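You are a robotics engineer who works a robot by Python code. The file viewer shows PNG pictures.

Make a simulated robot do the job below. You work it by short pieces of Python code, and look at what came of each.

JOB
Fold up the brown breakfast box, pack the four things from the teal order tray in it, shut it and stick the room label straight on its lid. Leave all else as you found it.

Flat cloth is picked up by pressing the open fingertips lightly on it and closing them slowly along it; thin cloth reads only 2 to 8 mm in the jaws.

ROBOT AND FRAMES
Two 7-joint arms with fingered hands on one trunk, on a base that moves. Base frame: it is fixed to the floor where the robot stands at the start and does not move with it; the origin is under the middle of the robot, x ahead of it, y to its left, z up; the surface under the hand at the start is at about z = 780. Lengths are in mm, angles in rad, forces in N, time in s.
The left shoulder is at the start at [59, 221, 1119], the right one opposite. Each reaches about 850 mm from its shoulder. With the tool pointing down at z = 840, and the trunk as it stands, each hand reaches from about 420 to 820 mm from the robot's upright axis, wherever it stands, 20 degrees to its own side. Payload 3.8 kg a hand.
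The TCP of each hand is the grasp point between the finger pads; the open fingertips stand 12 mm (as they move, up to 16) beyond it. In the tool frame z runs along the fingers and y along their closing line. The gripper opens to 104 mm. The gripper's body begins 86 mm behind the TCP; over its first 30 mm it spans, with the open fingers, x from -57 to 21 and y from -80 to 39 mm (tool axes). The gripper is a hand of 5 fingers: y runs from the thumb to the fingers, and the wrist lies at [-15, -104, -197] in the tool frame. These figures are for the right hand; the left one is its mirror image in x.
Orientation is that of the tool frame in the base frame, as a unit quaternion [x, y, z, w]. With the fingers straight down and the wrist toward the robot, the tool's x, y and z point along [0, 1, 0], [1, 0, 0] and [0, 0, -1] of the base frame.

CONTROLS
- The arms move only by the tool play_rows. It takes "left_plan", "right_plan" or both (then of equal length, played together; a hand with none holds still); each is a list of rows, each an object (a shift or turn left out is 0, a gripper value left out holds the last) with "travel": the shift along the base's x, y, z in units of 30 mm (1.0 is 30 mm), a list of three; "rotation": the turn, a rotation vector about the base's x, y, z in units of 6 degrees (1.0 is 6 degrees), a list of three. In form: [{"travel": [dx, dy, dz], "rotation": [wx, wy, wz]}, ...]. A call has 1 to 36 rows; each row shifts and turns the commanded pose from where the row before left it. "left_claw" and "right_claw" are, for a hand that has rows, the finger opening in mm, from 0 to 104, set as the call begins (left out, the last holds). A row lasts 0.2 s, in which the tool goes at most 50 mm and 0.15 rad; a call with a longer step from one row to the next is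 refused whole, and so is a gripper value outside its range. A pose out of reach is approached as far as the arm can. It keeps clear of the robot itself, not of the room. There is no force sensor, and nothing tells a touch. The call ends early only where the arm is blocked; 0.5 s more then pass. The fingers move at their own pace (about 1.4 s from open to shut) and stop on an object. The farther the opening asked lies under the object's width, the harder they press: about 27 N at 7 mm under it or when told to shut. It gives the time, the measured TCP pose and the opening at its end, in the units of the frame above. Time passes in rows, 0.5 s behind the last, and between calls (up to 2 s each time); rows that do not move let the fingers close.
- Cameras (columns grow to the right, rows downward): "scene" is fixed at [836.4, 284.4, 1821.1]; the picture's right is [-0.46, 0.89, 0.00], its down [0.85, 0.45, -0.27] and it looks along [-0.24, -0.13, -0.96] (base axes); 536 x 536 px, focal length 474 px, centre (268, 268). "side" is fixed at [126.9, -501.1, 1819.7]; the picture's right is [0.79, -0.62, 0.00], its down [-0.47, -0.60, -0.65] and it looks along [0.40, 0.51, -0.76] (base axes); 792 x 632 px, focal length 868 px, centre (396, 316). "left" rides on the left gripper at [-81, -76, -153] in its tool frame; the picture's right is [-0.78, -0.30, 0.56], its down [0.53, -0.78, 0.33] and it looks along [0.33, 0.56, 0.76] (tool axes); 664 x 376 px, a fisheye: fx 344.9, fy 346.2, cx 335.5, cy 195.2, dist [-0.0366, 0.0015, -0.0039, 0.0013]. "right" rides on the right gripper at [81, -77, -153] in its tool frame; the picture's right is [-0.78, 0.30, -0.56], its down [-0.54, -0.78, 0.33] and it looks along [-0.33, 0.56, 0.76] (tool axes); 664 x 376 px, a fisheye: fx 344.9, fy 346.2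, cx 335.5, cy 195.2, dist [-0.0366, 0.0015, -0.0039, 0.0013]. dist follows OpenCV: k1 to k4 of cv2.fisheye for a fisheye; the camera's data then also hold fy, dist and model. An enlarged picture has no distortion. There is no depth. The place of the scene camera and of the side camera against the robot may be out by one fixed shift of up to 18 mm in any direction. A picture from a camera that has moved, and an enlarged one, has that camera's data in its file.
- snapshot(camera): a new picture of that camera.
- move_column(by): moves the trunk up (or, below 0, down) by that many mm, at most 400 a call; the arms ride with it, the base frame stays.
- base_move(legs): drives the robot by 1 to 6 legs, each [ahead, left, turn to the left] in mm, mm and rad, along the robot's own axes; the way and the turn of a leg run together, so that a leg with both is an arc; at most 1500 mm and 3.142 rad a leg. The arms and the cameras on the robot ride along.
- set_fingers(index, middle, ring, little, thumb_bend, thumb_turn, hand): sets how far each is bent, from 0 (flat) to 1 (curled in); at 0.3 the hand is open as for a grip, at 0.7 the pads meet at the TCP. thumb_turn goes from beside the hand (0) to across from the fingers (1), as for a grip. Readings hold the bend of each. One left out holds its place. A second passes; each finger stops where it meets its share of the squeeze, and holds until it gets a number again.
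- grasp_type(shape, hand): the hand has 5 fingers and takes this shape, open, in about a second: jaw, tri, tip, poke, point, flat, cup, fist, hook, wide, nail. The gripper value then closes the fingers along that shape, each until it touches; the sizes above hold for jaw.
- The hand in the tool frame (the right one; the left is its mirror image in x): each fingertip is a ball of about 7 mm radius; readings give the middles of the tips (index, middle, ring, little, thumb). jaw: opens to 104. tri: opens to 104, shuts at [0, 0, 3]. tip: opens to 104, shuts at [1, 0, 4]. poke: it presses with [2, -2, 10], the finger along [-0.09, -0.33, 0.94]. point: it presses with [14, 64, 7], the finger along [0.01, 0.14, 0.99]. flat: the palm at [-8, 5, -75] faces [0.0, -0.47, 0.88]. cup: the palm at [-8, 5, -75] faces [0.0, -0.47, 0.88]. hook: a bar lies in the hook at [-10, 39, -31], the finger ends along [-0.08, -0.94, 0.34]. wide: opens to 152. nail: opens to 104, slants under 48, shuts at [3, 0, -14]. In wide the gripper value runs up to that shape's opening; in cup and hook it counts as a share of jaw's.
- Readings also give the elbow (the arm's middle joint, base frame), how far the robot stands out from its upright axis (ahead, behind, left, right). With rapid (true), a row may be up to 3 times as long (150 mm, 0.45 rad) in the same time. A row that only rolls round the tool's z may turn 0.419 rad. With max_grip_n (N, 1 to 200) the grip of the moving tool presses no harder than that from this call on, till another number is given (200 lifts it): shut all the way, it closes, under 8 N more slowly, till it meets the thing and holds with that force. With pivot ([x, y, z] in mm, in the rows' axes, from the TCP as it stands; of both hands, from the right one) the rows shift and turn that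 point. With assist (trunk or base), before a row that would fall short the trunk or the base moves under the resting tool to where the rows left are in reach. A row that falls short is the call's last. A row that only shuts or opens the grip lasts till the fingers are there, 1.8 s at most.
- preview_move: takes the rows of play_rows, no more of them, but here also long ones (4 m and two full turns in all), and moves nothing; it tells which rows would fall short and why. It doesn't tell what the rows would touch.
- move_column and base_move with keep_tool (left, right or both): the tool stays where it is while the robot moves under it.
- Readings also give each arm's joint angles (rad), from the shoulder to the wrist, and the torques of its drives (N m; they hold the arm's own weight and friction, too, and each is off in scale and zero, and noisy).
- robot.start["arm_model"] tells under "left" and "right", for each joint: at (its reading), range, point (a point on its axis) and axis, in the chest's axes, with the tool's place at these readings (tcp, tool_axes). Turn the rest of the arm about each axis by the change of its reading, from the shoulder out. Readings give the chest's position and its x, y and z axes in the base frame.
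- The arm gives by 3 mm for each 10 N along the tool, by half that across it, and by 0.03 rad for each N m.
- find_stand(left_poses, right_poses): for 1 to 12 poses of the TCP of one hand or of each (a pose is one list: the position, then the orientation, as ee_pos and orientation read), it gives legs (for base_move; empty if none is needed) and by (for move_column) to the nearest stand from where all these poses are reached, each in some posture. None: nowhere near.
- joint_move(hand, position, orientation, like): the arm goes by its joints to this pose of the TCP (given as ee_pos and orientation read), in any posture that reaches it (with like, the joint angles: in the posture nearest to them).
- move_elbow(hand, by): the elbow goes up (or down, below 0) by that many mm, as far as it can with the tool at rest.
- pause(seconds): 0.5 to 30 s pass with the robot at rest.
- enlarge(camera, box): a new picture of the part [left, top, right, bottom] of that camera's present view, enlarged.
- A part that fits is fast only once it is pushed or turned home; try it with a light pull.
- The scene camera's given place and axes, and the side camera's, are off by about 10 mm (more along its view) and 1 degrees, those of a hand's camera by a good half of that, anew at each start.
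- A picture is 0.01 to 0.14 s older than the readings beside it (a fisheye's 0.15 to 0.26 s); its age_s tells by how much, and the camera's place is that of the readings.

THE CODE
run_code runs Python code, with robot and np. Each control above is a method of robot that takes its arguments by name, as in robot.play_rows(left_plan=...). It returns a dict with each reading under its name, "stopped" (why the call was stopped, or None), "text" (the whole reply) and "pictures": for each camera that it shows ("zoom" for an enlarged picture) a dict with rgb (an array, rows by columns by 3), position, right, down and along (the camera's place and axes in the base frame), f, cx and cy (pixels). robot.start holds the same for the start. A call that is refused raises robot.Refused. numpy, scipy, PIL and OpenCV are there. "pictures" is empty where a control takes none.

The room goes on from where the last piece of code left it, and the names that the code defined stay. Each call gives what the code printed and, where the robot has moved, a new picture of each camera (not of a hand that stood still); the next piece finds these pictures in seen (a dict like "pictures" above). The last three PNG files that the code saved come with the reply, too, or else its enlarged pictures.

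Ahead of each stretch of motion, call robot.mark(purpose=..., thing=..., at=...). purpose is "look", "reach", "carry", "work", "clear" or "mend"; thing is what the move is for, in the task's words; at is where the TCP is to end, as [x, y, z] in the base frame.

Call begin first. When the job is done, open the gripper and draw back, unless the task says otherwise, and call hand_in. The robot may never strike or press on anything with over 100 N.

Request:
begin()

```text
The code runs in /workdir/runs/start0.
time_s: 0.0
left_ee_pos: [446.7, 373.9, 1002.2]
left_orientation: [0.707, 0.707, 0.0, 0.0]
left_gripper_width: 103.5
left_shape: jaw
left_bend: [0.3, 0.3, 0.3, 0.3, 0.3, 0.97]
left_fingertips: [[-6.3, 57.8, 3.5], [10.9, 59.1, 4.2], [27.8, 59.7, 0.2], [42.9, 57.3, -19.4], [-0.5, -58.8, 2.2]]
left_joint angles: [0.468, 0.827, 0.36, 2.182, 0.937, -1.876, 0.241]
left_joint torques: [8.41, 8.45, 4.44, 2.35, -0.15, 0.7, 0.02]
left_elbow: [141.5, 444.8, 945.4]
right_ee_pos: [589.7, -92.4, 999.0]
right_orientation: [0.707, 0.707, -0.001, 0.0]
right_gripper_width: 103.7
right_shape: jaw
right_bend: [0.3, 0.3, 0.3, 0.3, 0.3, 0.97]
right_fingertips: [[6.2, 58.8, 2.8], [-10.9, 59.5, 3.1], [-28.3, 59.1, -0.6], [-42.7, 56.3, -19.0], [-0.2, -59.4, 2.0]]
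right_joint angles: [1.337, 0.476, -0.84, 1.735, 0.7, -1.733, 0.829]
right_joint torques: [15.84, 1.92, 5.83, 2.6, -0.68, 0.54, -0.06]
right_elbow: [314.7, -332.5, 1033.8]
trunk travel left (down, up): [-200.0, 256.0]
robot x, y, heading: [-0.3, -0.5, -0.001]
stands out: [665.0, 317.0, 517.0, 412.0]
chest position: [20.6, -0.4, 1126.1]
chest axes: [[0.9851, 0.0, -0.1722], [0.0, 1.0, -0.0001], [0.1722, 0.0001, 0.9851]]
at 0 s; pictures: scene, right, left, side
```

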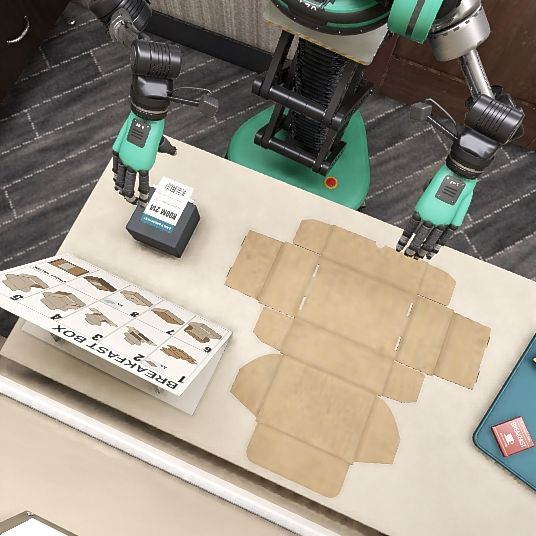

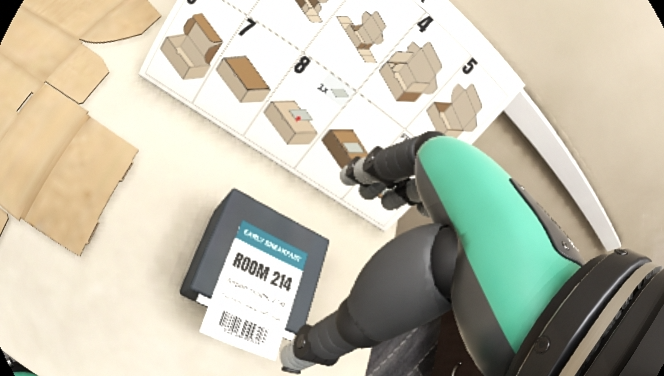

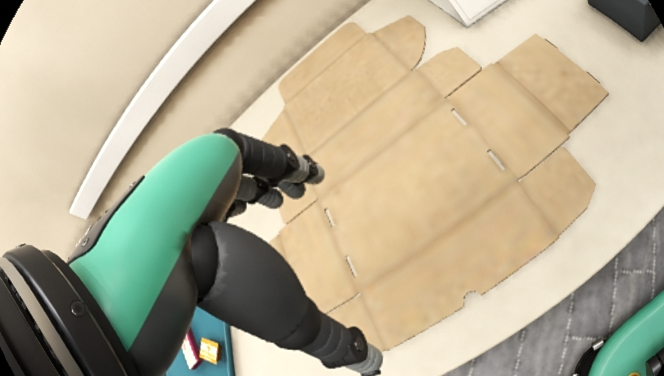

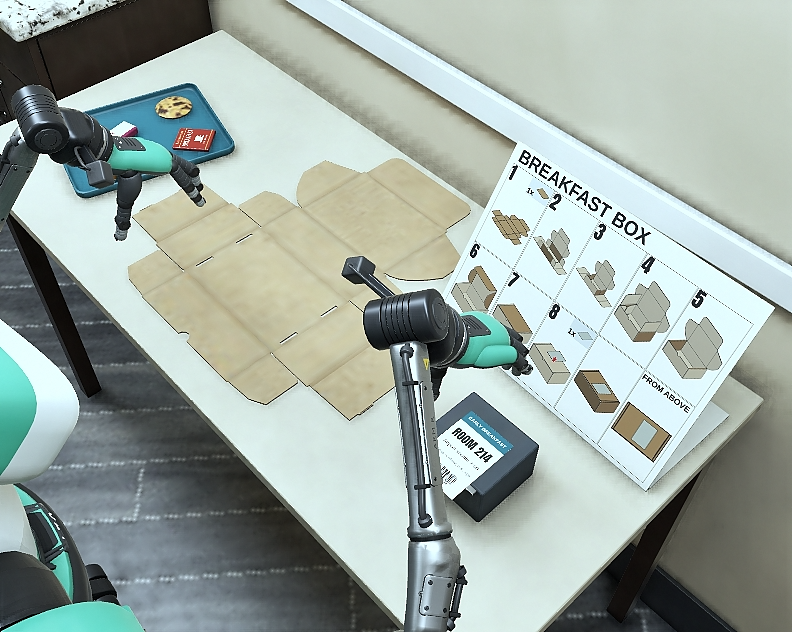

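```python
print(robot.start.keys())
print(robot.start['arm_model'])
from PIL import Image
def save(p,n): Image.fromarray(np.asarray(p['rgb']).astype(np.uint8)).save(n)
r=robot.enlarge(camera='side',box=[440,140,780,500]); save(r['pictures']['zoom'],'a.png'); print({k:v for k,v in r['pictures']['zoom'].items() if k!='rgb'}, r['pictures']['zoom']['rgb'].shape)
r=robot.enlarge(camera='side',box=[100,130,480,440]); save(r['pictures']['zoom'],'b.png')
r=robot.enlarge(camera='scene',box=[210,210,510,510]); save(r['pictures']['zoom'],'c.png')
```

```text
dict_keys(['stopped', 'text', 'time_s', 'left_ee_pos', 'left_orientation', 'left_gripper_width', 'left_shape', 'left_bend', 'left_fingertips', 'left_joint angles', 'left_joint torques', 'left_elbow', 'right_ee_pos', 'right_orientation', 'right_gripper_width', 'right_shape', 'right_bend', 'right_fingertips', 'right_joint angles', 'right_joint torques', 'right_elbow', 'trunk travel left (down, up)', 'robot x, y, heading', 'stands out', 'chest position', 'chest axes', 'pictures', 'arm_model'])
{'left': {'at': [0.46792, 0.82764, 0.35936, 2.18131, 0.93672, -1.87605, 0.24068], 'range': [[-1.15192, 2.96706], [-0.40143, 2.56563], [-2.56563, 2.56563], [0.03491, 2.51327], [-2.86234, 2.86234], [-2.00713, 2.00713], [-3.00197, 3.00197]], 'point': [[39.7, 152.0, 0.2], [39.7, 221.0, 0.2], [66.4, 285.5, -52.7], [150.1, 443.1, -156.7], [213.1, 441.1, -67.7], [305.3, 390.4, 128.9], [345.5, 390.4, 91.3]], 'axis': [[0.0, -1.0, -0.0001], [0.8924, 0.0, 0.4513], [-0.3053, -0.7364, 0.6037], [0.6249, -0.6333, -0.4565], [-0.4137, 0.2273, -0.8816], [-0.1631, -0.9712, -0.1738], [-0.73, 0.0003, 0.6834]], 'slides': [False, False, False, False, False, False, False], 'tcp': [442.1, 375.4, -47.5], 'tool_axes': [[0.0002, 1.0, -0.0002], [0.9851, -0.0002, 0.1717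], [0.1717, -0.0002, -0.9851]]}, 'right': {'at': [1.33762, 0.47613, -0.83933, 1.73468, 0.69935, -1.73276, 0.82833], 'range': [[-1.15192, 2.96706], [-0.40143, 2.56563], [-2.56563, 2.56563], [0.03491, 2.51327], [-2.86234, 2.86234], [-2.00713, 2.00713], [-3.00197, 3.00197]], 'point': [[39.7, -152.2, 0.2], [39.7, -221.2, 0.2], [115.4, -261.3, -17.8], [306.6, -335.4, -42.8], [369.7, -269.3, 16.6], [445.2, -107.1, 149.8], [485.3, -107.1, 112.2]], 'axis': [[0.0, -1.0, -0.0001], [-0.2307, 0.0001, -0.973], [0.8648, -0.4583, -0.2051], [-0.1262, -0.5938, 0.7947], [0.3384, 0.7273, 0.5971], [0.5037, -0.676, 0.5379], [0.7298, -0.0001, -0.6836]], 'slides': [False, False, False, False, False, False, False], 'tcp': [581.9, -92.1, -26.6], 'tool_axes': [[0.0, 1.0, -0.0002], [0.9852, 0.0, 0.1715], [0.1715, -0.0002, -0.9852]]}}
{'position': array([ 126.9, -501.1, 1819.7]), 'right': array([ 0.7868, -0.6172,  0.    ]), 'down': array([-0.471 , -0.6004, -0.6462]), 'along': array([ 0.3989,  0.5084, -0.7632]), 'f': 1524.2, 'cx': 96.8, 'cy': 309.0, 'age_s': 0.099} (632, 792, 3)
at 0 s; pictures: a.png, b.png, c.png
```

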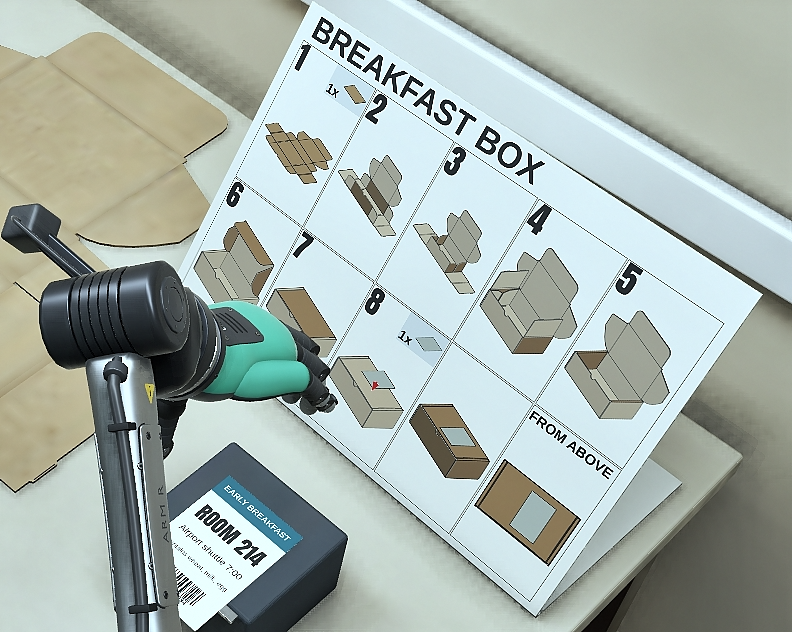

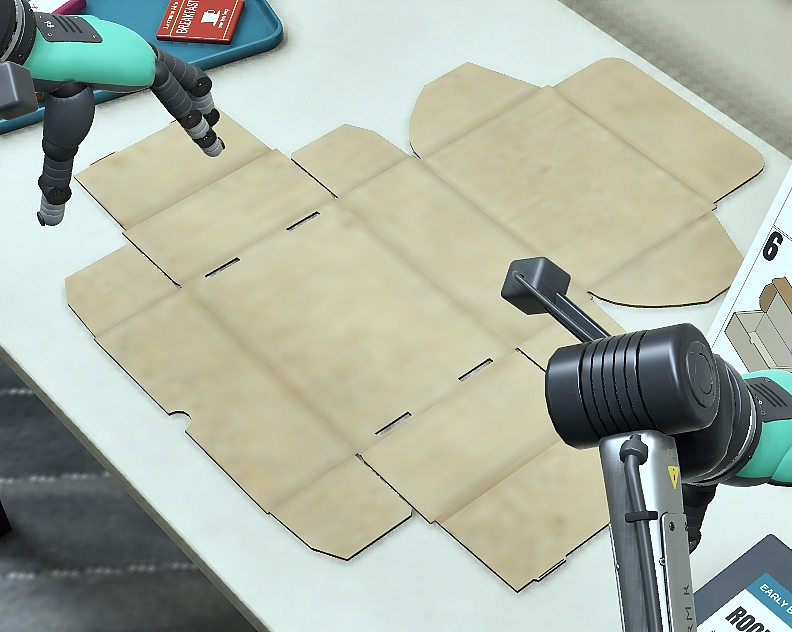

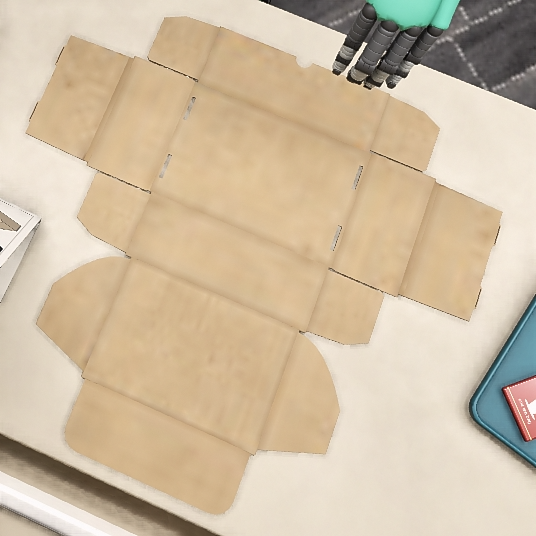

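```python
r=robot.enlarge(camera='side',box=[485,170,625,310]); save(r['pictures']['zoom'],'a.png')
r=robot.enlarge(camera='side',box=[600,260,740,400]); save(r['pictures']['zoom'],'b.png')
r=robot.enlarge(camera='side',box=[440,230,610,400]); save(r['pictures']['zoom'],'c.png')
```

```text
at 0 s; pictures: a.png, b.png, c.png
```

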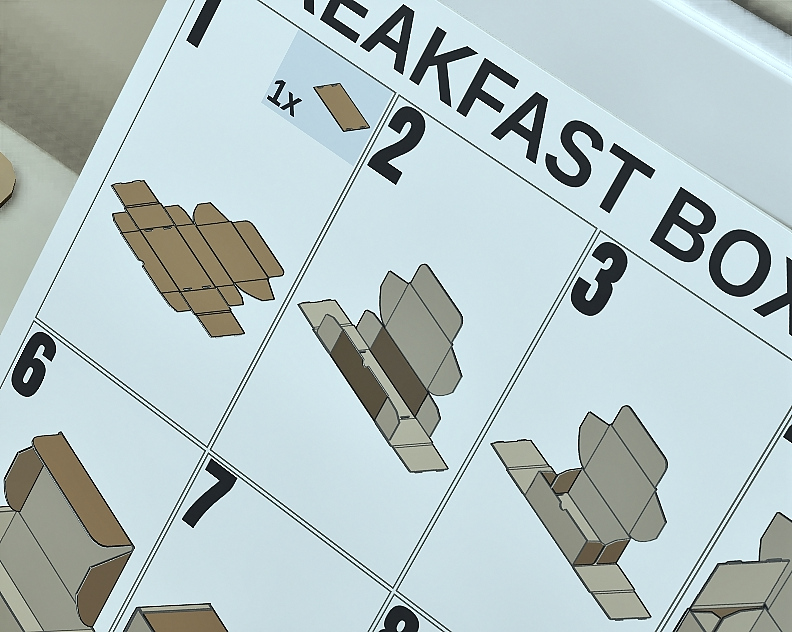

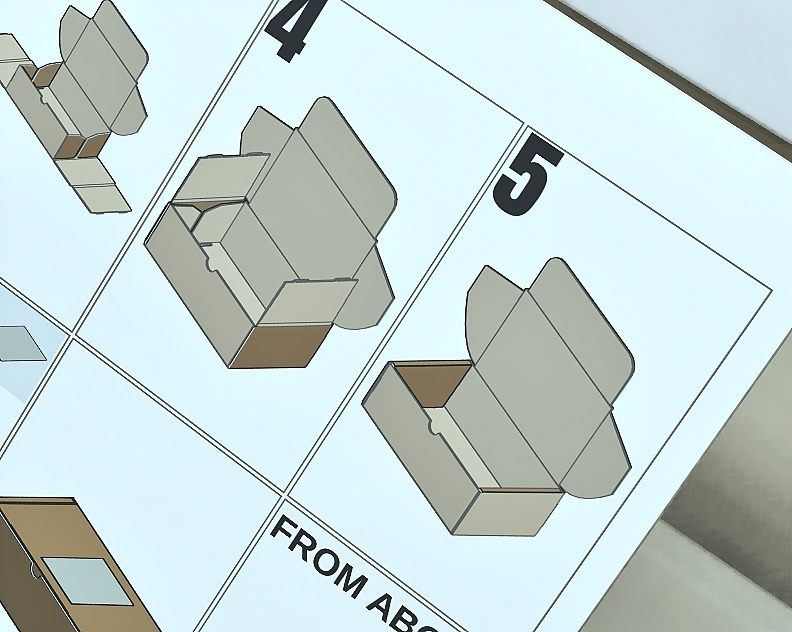

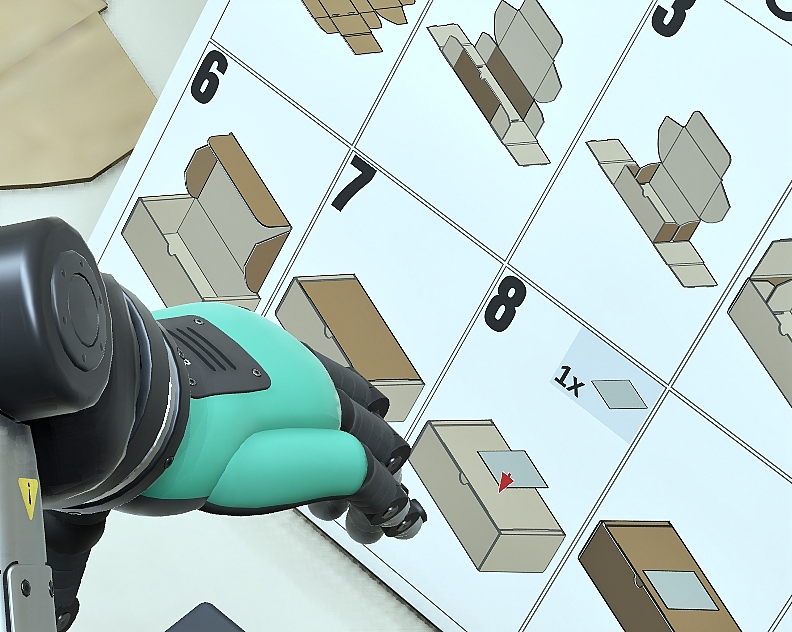

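```python
r=robot.enlarge(camera='side',box=[520,320,700,480]); save(r['pictures']['zoom'],'a.png')
r=robot.enlarge(camera='side',box=[410,380,560,530]); save(r['pictures']['zoom'],'b.png')
r=robot.enlarge(camera='side',box=[50,60,250,210]); save(r['pictures']['zoom'],'c.png')
```

```text
at 0 s; pictures: a.png, b.png, c.png
```

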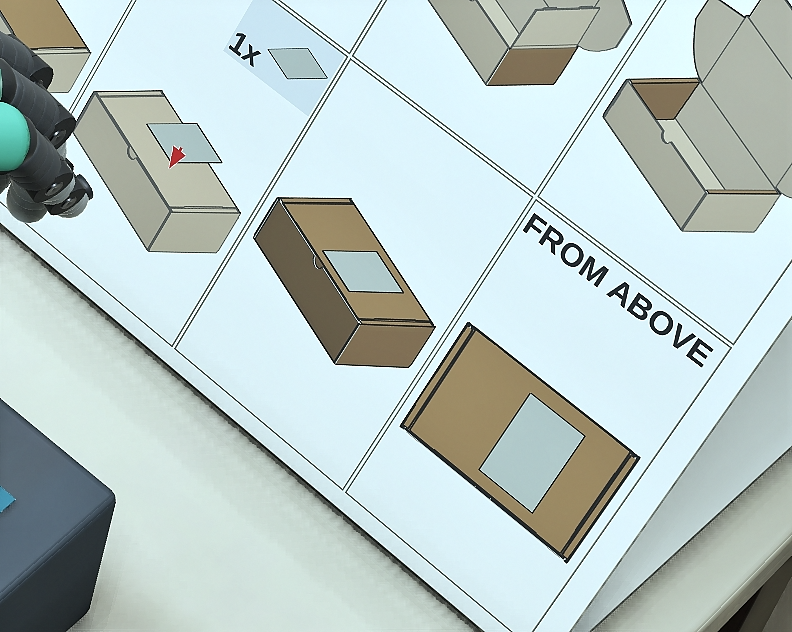

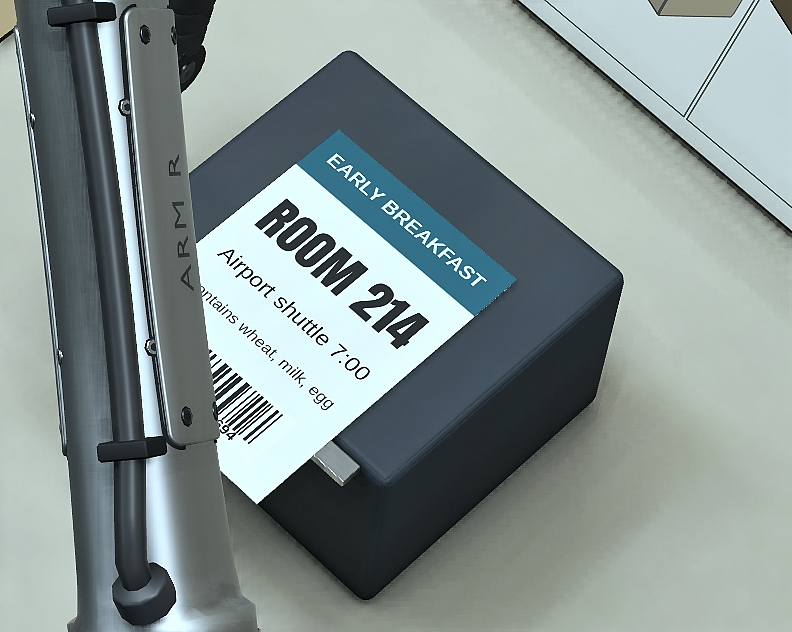

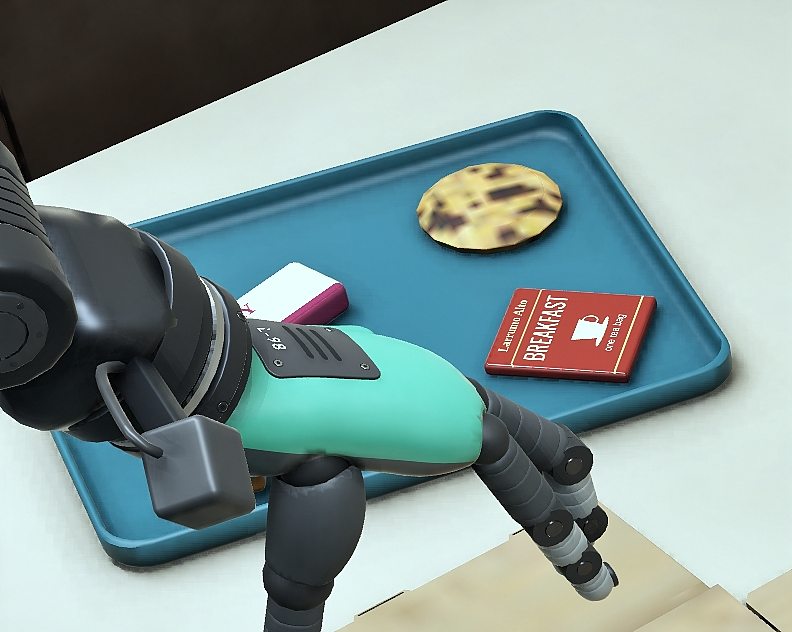

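```python
import cv2
from scipy.spatial.transform import Rotation as Rot
S0=robot.start['pictures']
for k,p in S0.items(): print(k,{a:b for a,b in p.items() if a!='rgb'})
def proj(p,P):
    P=np.asarray(P,float); d=P-np.array(p['position'])
    x=d@np.array(p['right']); y=d@np.array(p['down']); z=d@np.array(p['along'])
    if p.get('dist') is not None and len(p.get('dist'))>0 and p.get('model','')!='pinhole':
        k=p['dist']; r=np.hypot(x,y)+1e-9; th=np.arctan2(r,z)
        td=th*(1+k[0]*th**2+k[1]*th**4+k[2]*th**6+k[3]*th**8)
        return np.stack([p['f']*td*x/r+p['cx'],p.get('fy',p['f'])*td*y/r+p['cy']],-1)
    return np.stack([p['f']*x/z+p['cx'],p.get('fy',p['f'])*y/z+p['cy']],-1)
def ray(p,uv):
    a=(uv[0]-p['cx'])/p['f']; b=(uv[1]-p['cy'])/p.get('fy',p['f'])
    if p.get('dist') is not None and len(p.get('dist'))>0 and p.get('model','')!='pinhole':
        k=p['dist']; td=np.hypot(a,b)+1e-12; th=td
        for i in range(20): th=td/(1+k[0]*th**2+k[1]*th**4+k[2]*th**6+k[3]*th**8)
        v=np.array([np.sin(th)*a/td,np.sin(th)*b/td,np.cos(th)])
    else: v=np.array([a,b,1.])
    d=v[0]*np.array(p['right'])+v[1]*np.array(p['down'])+v[2]*np.array(p['along'])
    return np.array(p['position'],float),d/np.linalg.norm(d)
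def bp(p,uv,z):
    o,d=ray(p,uv); return o+d*(z-o[2])/d[2]
def tri(*obs):
    A=np.zeros((3,3));b=np.zeros(3);rs=[]
    for p,uv in obs:
        o,d=ray(p,uv);M=np.eye(3)-np.outer(d,d);A+=M;b+=M@o;rs.append((o,M))
    X=np.linalg.solve(A,b); return X,[round(float(np.linalg.norm(M@(X-o))),1) for o,M in rs]
def ortho(p,x0,x1,y0,y1,z,s=1.5,grid=50,name=None):
    # up = +x, left = +y
    xs=x1-np.arange(int((x1-x0)*s))/s; ys=y1-np.arange(int((y1-y0)*s))/s
    X,Y=np.meshgrid(xs,ys,indexing='ij'); uv=proj(p,np.stack([X,Y,np.full_like(X,z)],-1)).astype(np.float32)
    im=cv2.remap(np.asarray(p['rgb']).astype(np.uint8),uv[...,0],uv[...,1],cv2.INTER_CUBIC)
    if grid:
        im=im.copy()
        for x in np.arange(np.ceil(x0/grid)*grid,x1,grid):
            r=int(round((x1-x)*s)); cv2.putText(im,str(int(x)),(2,r+4),0,0.4,(255,0,0),1)
            for y in np.arange(np.ceil(y0/grid)*grid,y1,grid):
                c=int(round((y1-y)*s)); cv2.drawMarker(im,(c,r),(255,0,0),0,5,1)
        for y in np.arange(np.ceil(y0/grid)*grid,y1,grid):
            c=int(round((y1-y)*s)); cv2.putText(im,str(int(y)),(c-12,12),0,0.4,(255,0,0),1)
    if name: Image.fromarray(im).save(name)
    return im
zs=robot.enlarge(camera='scene',box=[210,210,510,510])['pictures']['zoom']
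zd=robot.enlarge(camera='side',box=[100,130,480,440])['pictures']['zoom']
ortho(zs,330,900,-150,550,780,name='a.png');ortho(zd,330,900,-150,550,780,name='b.png');ortho(S0['left'],330,900,-150,550,780,name='c.png');
```

```text
scene {'position': array([ 836.4,  284.4, 1821.1]), 'right': array([-0.463 ,  0.8863,  0.    ]), 'down': array([ 0.8527,  0.4455, -0.2729]), 'along': array([-0.2418, -0.1263, -0.9621]), 'f': 474.2, 'cx': 268.0, 'cy': 268.0, 'age_s': 0.096}
right {'position': array([ 513. ,  -11.1, 1153.8]), 'right': array([ 0.2958, -0.7757,  0.5575]), 'down': array([-0.777 , -0.5349, -0.3318]), 'along': array([ 0.5556, -0.335 , -0.7611]), 'f': 344.9, 'cx': 335.5, 'cy': 195.2, 'fy': 346.2, 'dist': array([-0.0366,  0.0015, -0.0039,  0.0013]), 'model': 'fisheye', 'age_s': 0.221}
left {'position': array([ 369.8,  295.6, 1156. ]), 'right': array([-0.2963, -0.7765, -0.5562]), 'down': array([-0.7771,  0.5345, -0.3323]), 'along': array([ 0.5553,  0.3337, -0.7617]), 'f': 344.9, 'cx': 335.5, 'cy': 195.2, 'fy': 346.2, 'dist': array([-0.0366,  0.0015, -0.0039,  0.0013]), 'model': 'fisheye', 'age_s': 0.237}
side {'position': array([ 126.9, -501.1, 1819.7]), 'right': array([ 0.7868, -0.6172,  0.    ]), 'down': array([-0.471 , -0.6004, -0.6462]), 'along': array([ 0.3989,  0.5084, -0.7632]), 'f': 868.2, 'cx': 396.0, 'cy': 316.0, 'age_s': 0.099}
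at 0 s; pictures: a.png, b.png, c.png
```

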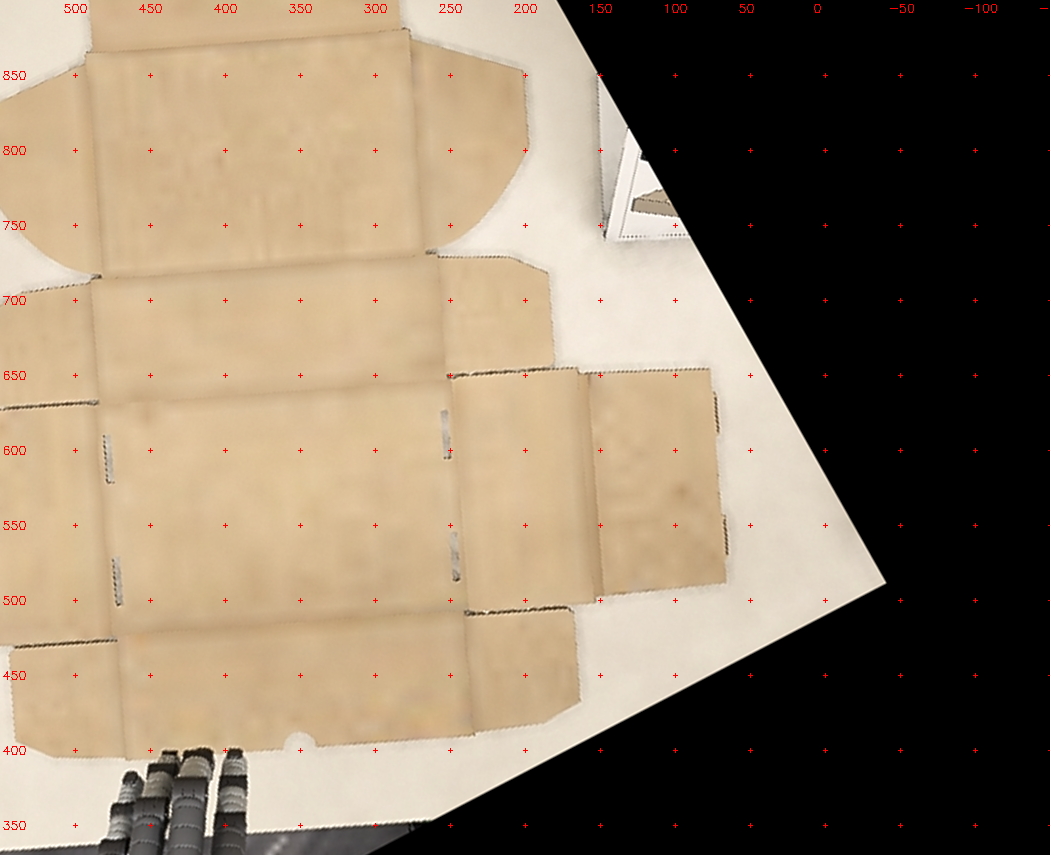

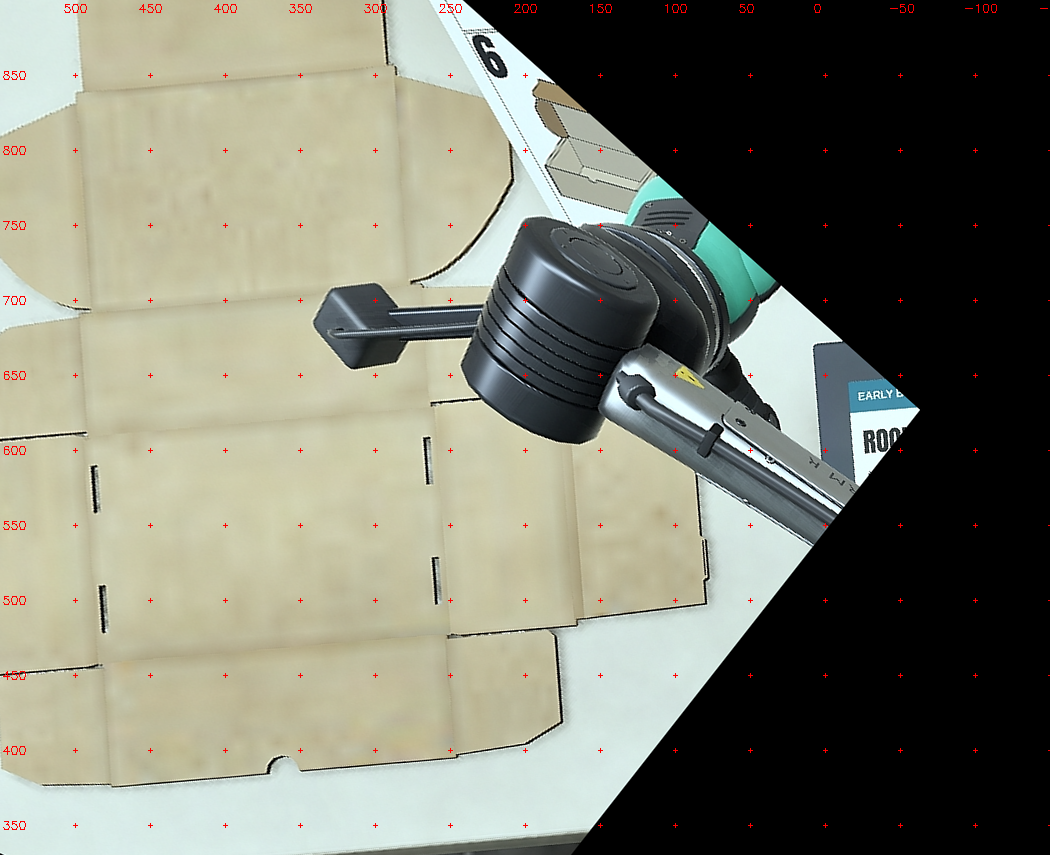

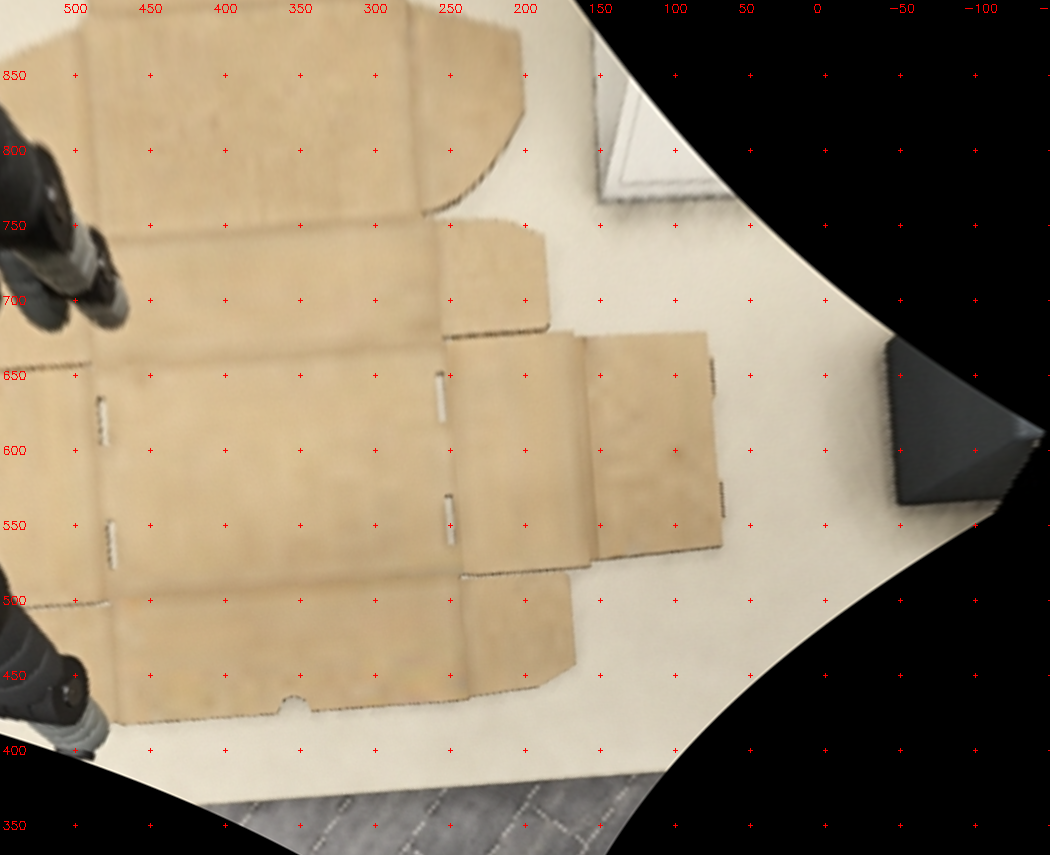

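```python
def zoom(cam,box): return robot.enlarge(camera=cam,box=[int(b) for b in box])['pictures']['zoom']
def st(r):
    return r
def pose(r,h):
    return np.array(r[h+'_ee_pos'],float),Rot.from_quat(r[h+'_orientation']).as_matrix()
def tipsW(r,h):
    p,R=pose(r,h); return p+np.array(r[h+'_fingertips'])@R.T
R0=robot.start
def marked(p,pts,scale=1):
    im=np.asarray(p['rgb']).astype(np.uint8).copy()
    if scale!=1: im=cv2.resize(im,None,fx=scale,fy=scale,interpolation=cv2.INTER_CUBIC)
    for i,uv in enumerate(proj(p,pts)):
        cv2.drawMarker(im,(int(uv[0]*scale),int(uv[1]*scale)),(255,0,0),0,9,1)
    return im
Z={}
for cam in ['scene','side']:
    for h in ['left','right']:
        T=tipsW(R0,h); uv=proj(S0[cam],T); c=(uv.min(0)+uv.max(0))/2
        w=(50,50) if cam=='scene' else (75,60)
        Z[cam,h]=zoom(cam,[c[0]-w[0],c[1]-w[1],c[0]+w[0],c[1]+w[1]])
        print(cam,h,np.round(proj(Z[cam,h],T)).tolist())
Image.fromarray(np.hstack([marked(Z['scene',h],tipsW(R0,h)) for h in ['left','right']])).save('a.png')
Image.fromarray(np.hstack([marked(Z['side',h],tipsW(R0,h)) for h in ['left','right']])).save('b.png')
Image.fromarray(np.vstack([marked(S0[h],tipsW(R0,h),1.5) for h in ['left','right']])).save('c.png')
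z=zoom('left',[400,50,620,200]); print({a:b for a,b in z.items() if a!='rgb'})
```

```text
scene left [[194.0, 387.0], [239.0, 413.0], [288.0, 434.0], [351.0, 431.0], [344.0, 110.0]]
scene right [[261.0, 409.0], [219.0, 390.0], [174.0, 364.0], [127.0, 318.0], [419.0, 130.0]]
side left [[600.0, 314.0], [571.0, 280.0], [539.0, 235.0], [491.0, 154.0], [195.0, 487.0]]
side right [[506.0, 179.0], [560.0, 225.0], [615.0, 264.0], [663.0, 261.0], [132.0, 458.0]]
{'position': array([ 369.8,  295.6, 1156. ]), 'right': array([-0.2963, -0.7765, -0.5562]), 'down': array([-0.7771,  0.5345, -0.3323]), 'along': array([ 0.5553,  0.3337, -0.7617]), 'f': 615.2, 'cx': -116.7, 'cy': 524.3, 'age_s': 0.237}
at 0 s; pictures: a.png, b.png, c.png
```

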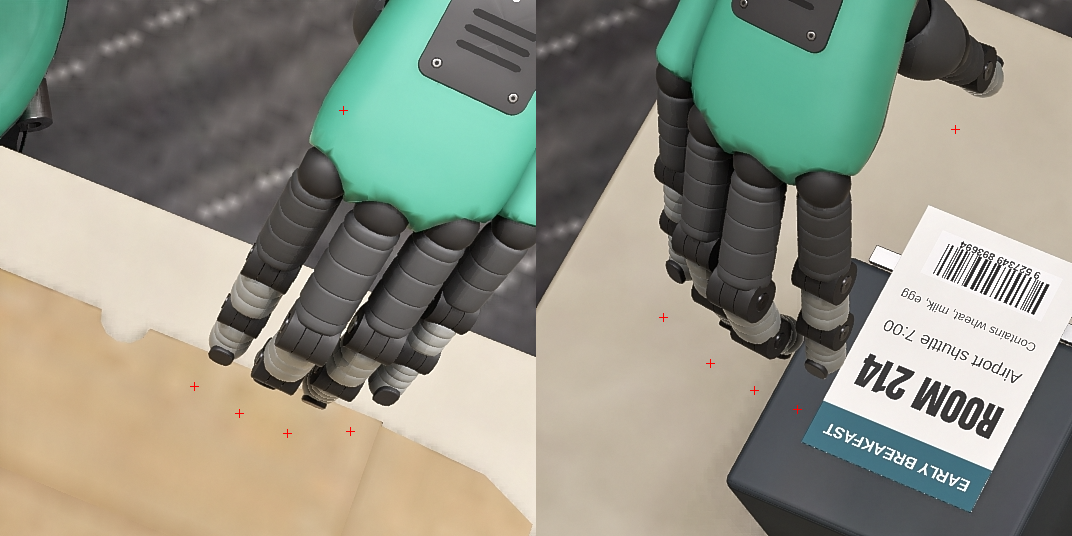

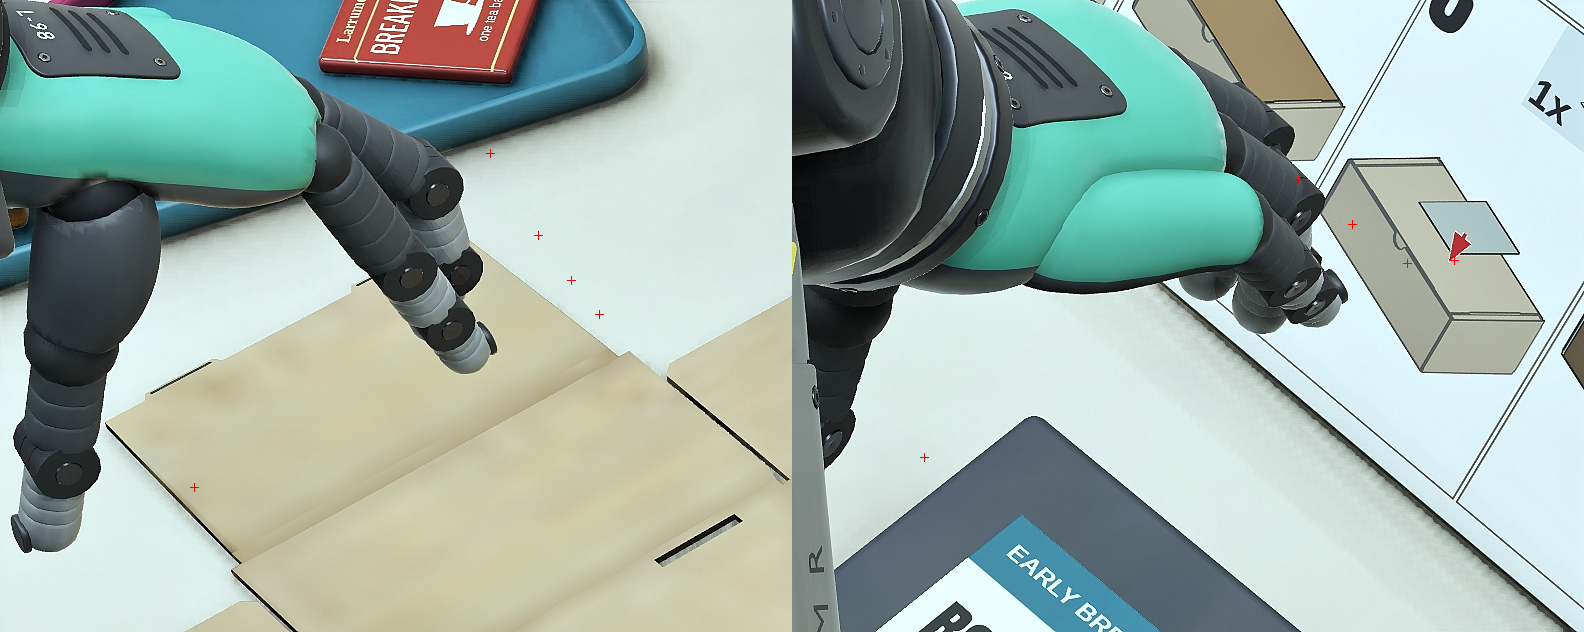

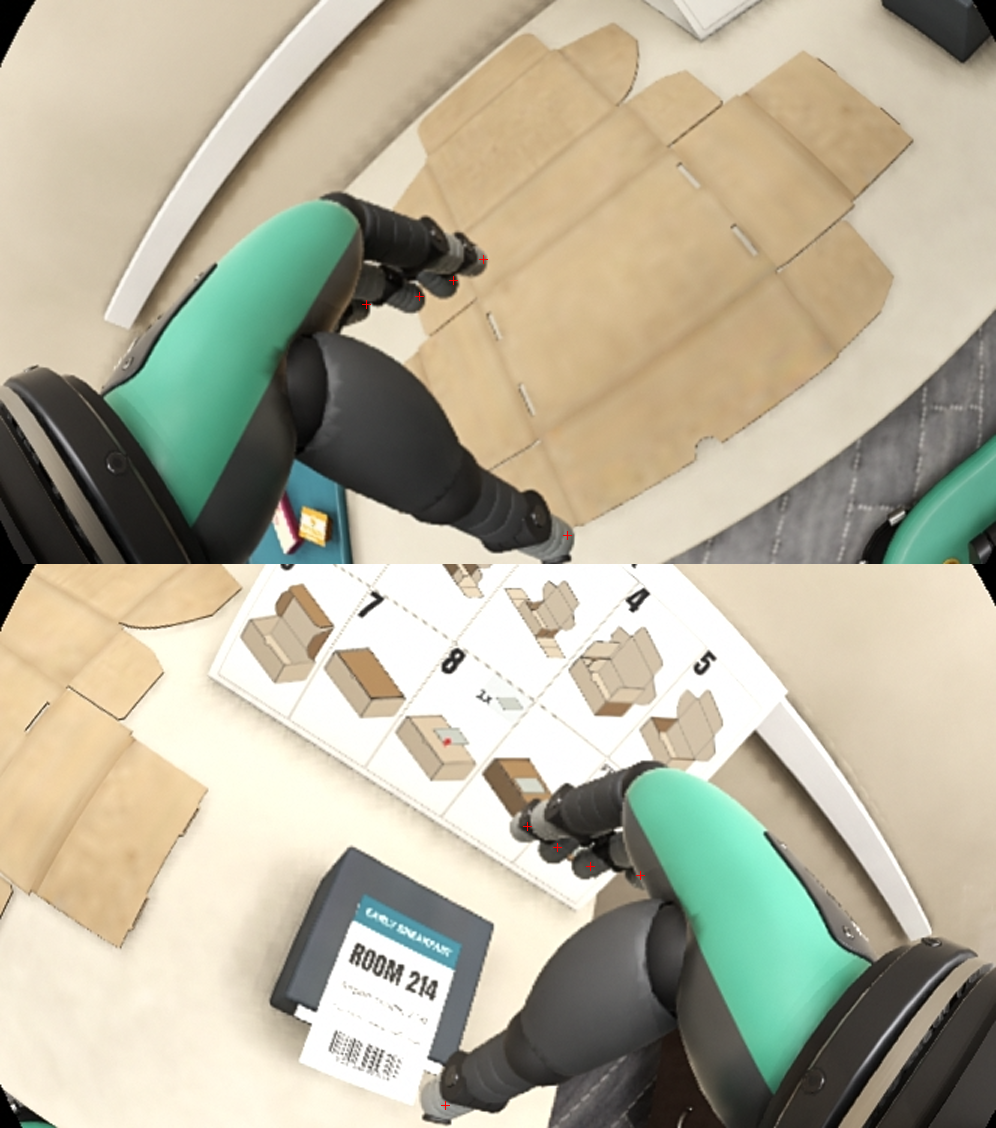

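```python
def mosaic(cam,box,zf=5):
    W,H={'scene':(536,536),'side':(792,632)}.get(cam,(664,376))
    w,h=W/zf,H/zf; out=[]
    nx=max(1,int(np.ceil((box[2]-box[0])/(w*0.9)))); ny=max(1,int(np.ceil((box[3]-box[1])/(h*0.9))))
    for i in range(nx):
        for j in range(ny):
            cx=box[0]+(i+.5)*(box[2]-box[0])/nx; cy=box[1]+(j+.5)*(box[3]-box[1])/ny
            b=[max(0,cx-w/2),max(0,cy-h/2),min(W,cx+w/2),min(H,cy+h/2)]
            try: out.append(zoom(cam,b))
            except Exception as e: print('skip',b,str(e)[:80])
    return out
def orthoM(ps,x0,x1,y0,y1,z,s=1.5,grid=50,name=None,cal=None):
    xs=x1-np.arange(int((x1-x0)*s))/s; ys=y1-np.arange(int((y1-y0)*s))/s
    X,Y=np.meshgrid(xs,ys,indexing='ij'); P=np.stack([X,Y,np.full_like(X,z)],-1)
    out=np.zeros(X.shape+(3,),np.uint8); best=np.zeros(X.shape)
    for p in ps:
        q=cal(p) if cal else p
        uv=proj(q,P).astype(np.float32); H,W=p['rgb'].shape[:2]
        m=np.minimum(np.minimum(uv[...,0],W-1-uv[...,0]),np.minimum(uv[...,1],H-1-uv[...,1]))
        m[((P-q['position'])@q['along'])<=0]=-1
        im=cv2.remap(np.asarray(p['rgb']).astype(np.uint8),uv[...,0],uv[...,1],cv2.INTER_LINEAR)
        k=m>best; out[k]=im[k]; best[k]=m[k]
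    im=out
    if grid:
        for x in np.arange(np.ceil(x0/grid)*grid,x1,grid):
            r=int(round((x1-x)*s)); cv2.putText(im,str(int(x)),(2,r+4),0,0.4,(255,0,0),1)
            for y in np.arange(np.ceil(y0/grid)*grid,y1,grid):
                c=int(round((y1-y)*s)); cv2.drawMarker(im,(c,r),(255,0,0),0,5,1)
        for y in np.arange(np.ceil(y0/grid)*grid,y1,grid):
            c=int(round((y1-y)*s)); cv2.putText(im,str(int(y)),(c-12,12),0,0.4,(255,0,0),1)
    if name: Image.fromarray(im).save(name)
    return im
M={}
M['scene']=mosaic('scene',[110,160,510,510],4)
M['side']=mosaic('side',[110,140,560,530],4)
M['left']=mosaic('left',[240,0,664,376],3)
M['right']=mosaic('right',[0,0,400,376],3)
print({k:len(v) for k,v in M.items()})
for k,n in [('scene','a'),('side','b'),('left','c')]: orthoM(M[k],350,980,-150,700,780,s=2,grid=0,name=n+'.png')
```

```text
{'scene': 12, 'side': 9, 'left': 12, 'right': 12}
at 0 s; pictures: a.png, b.png, c.png
```

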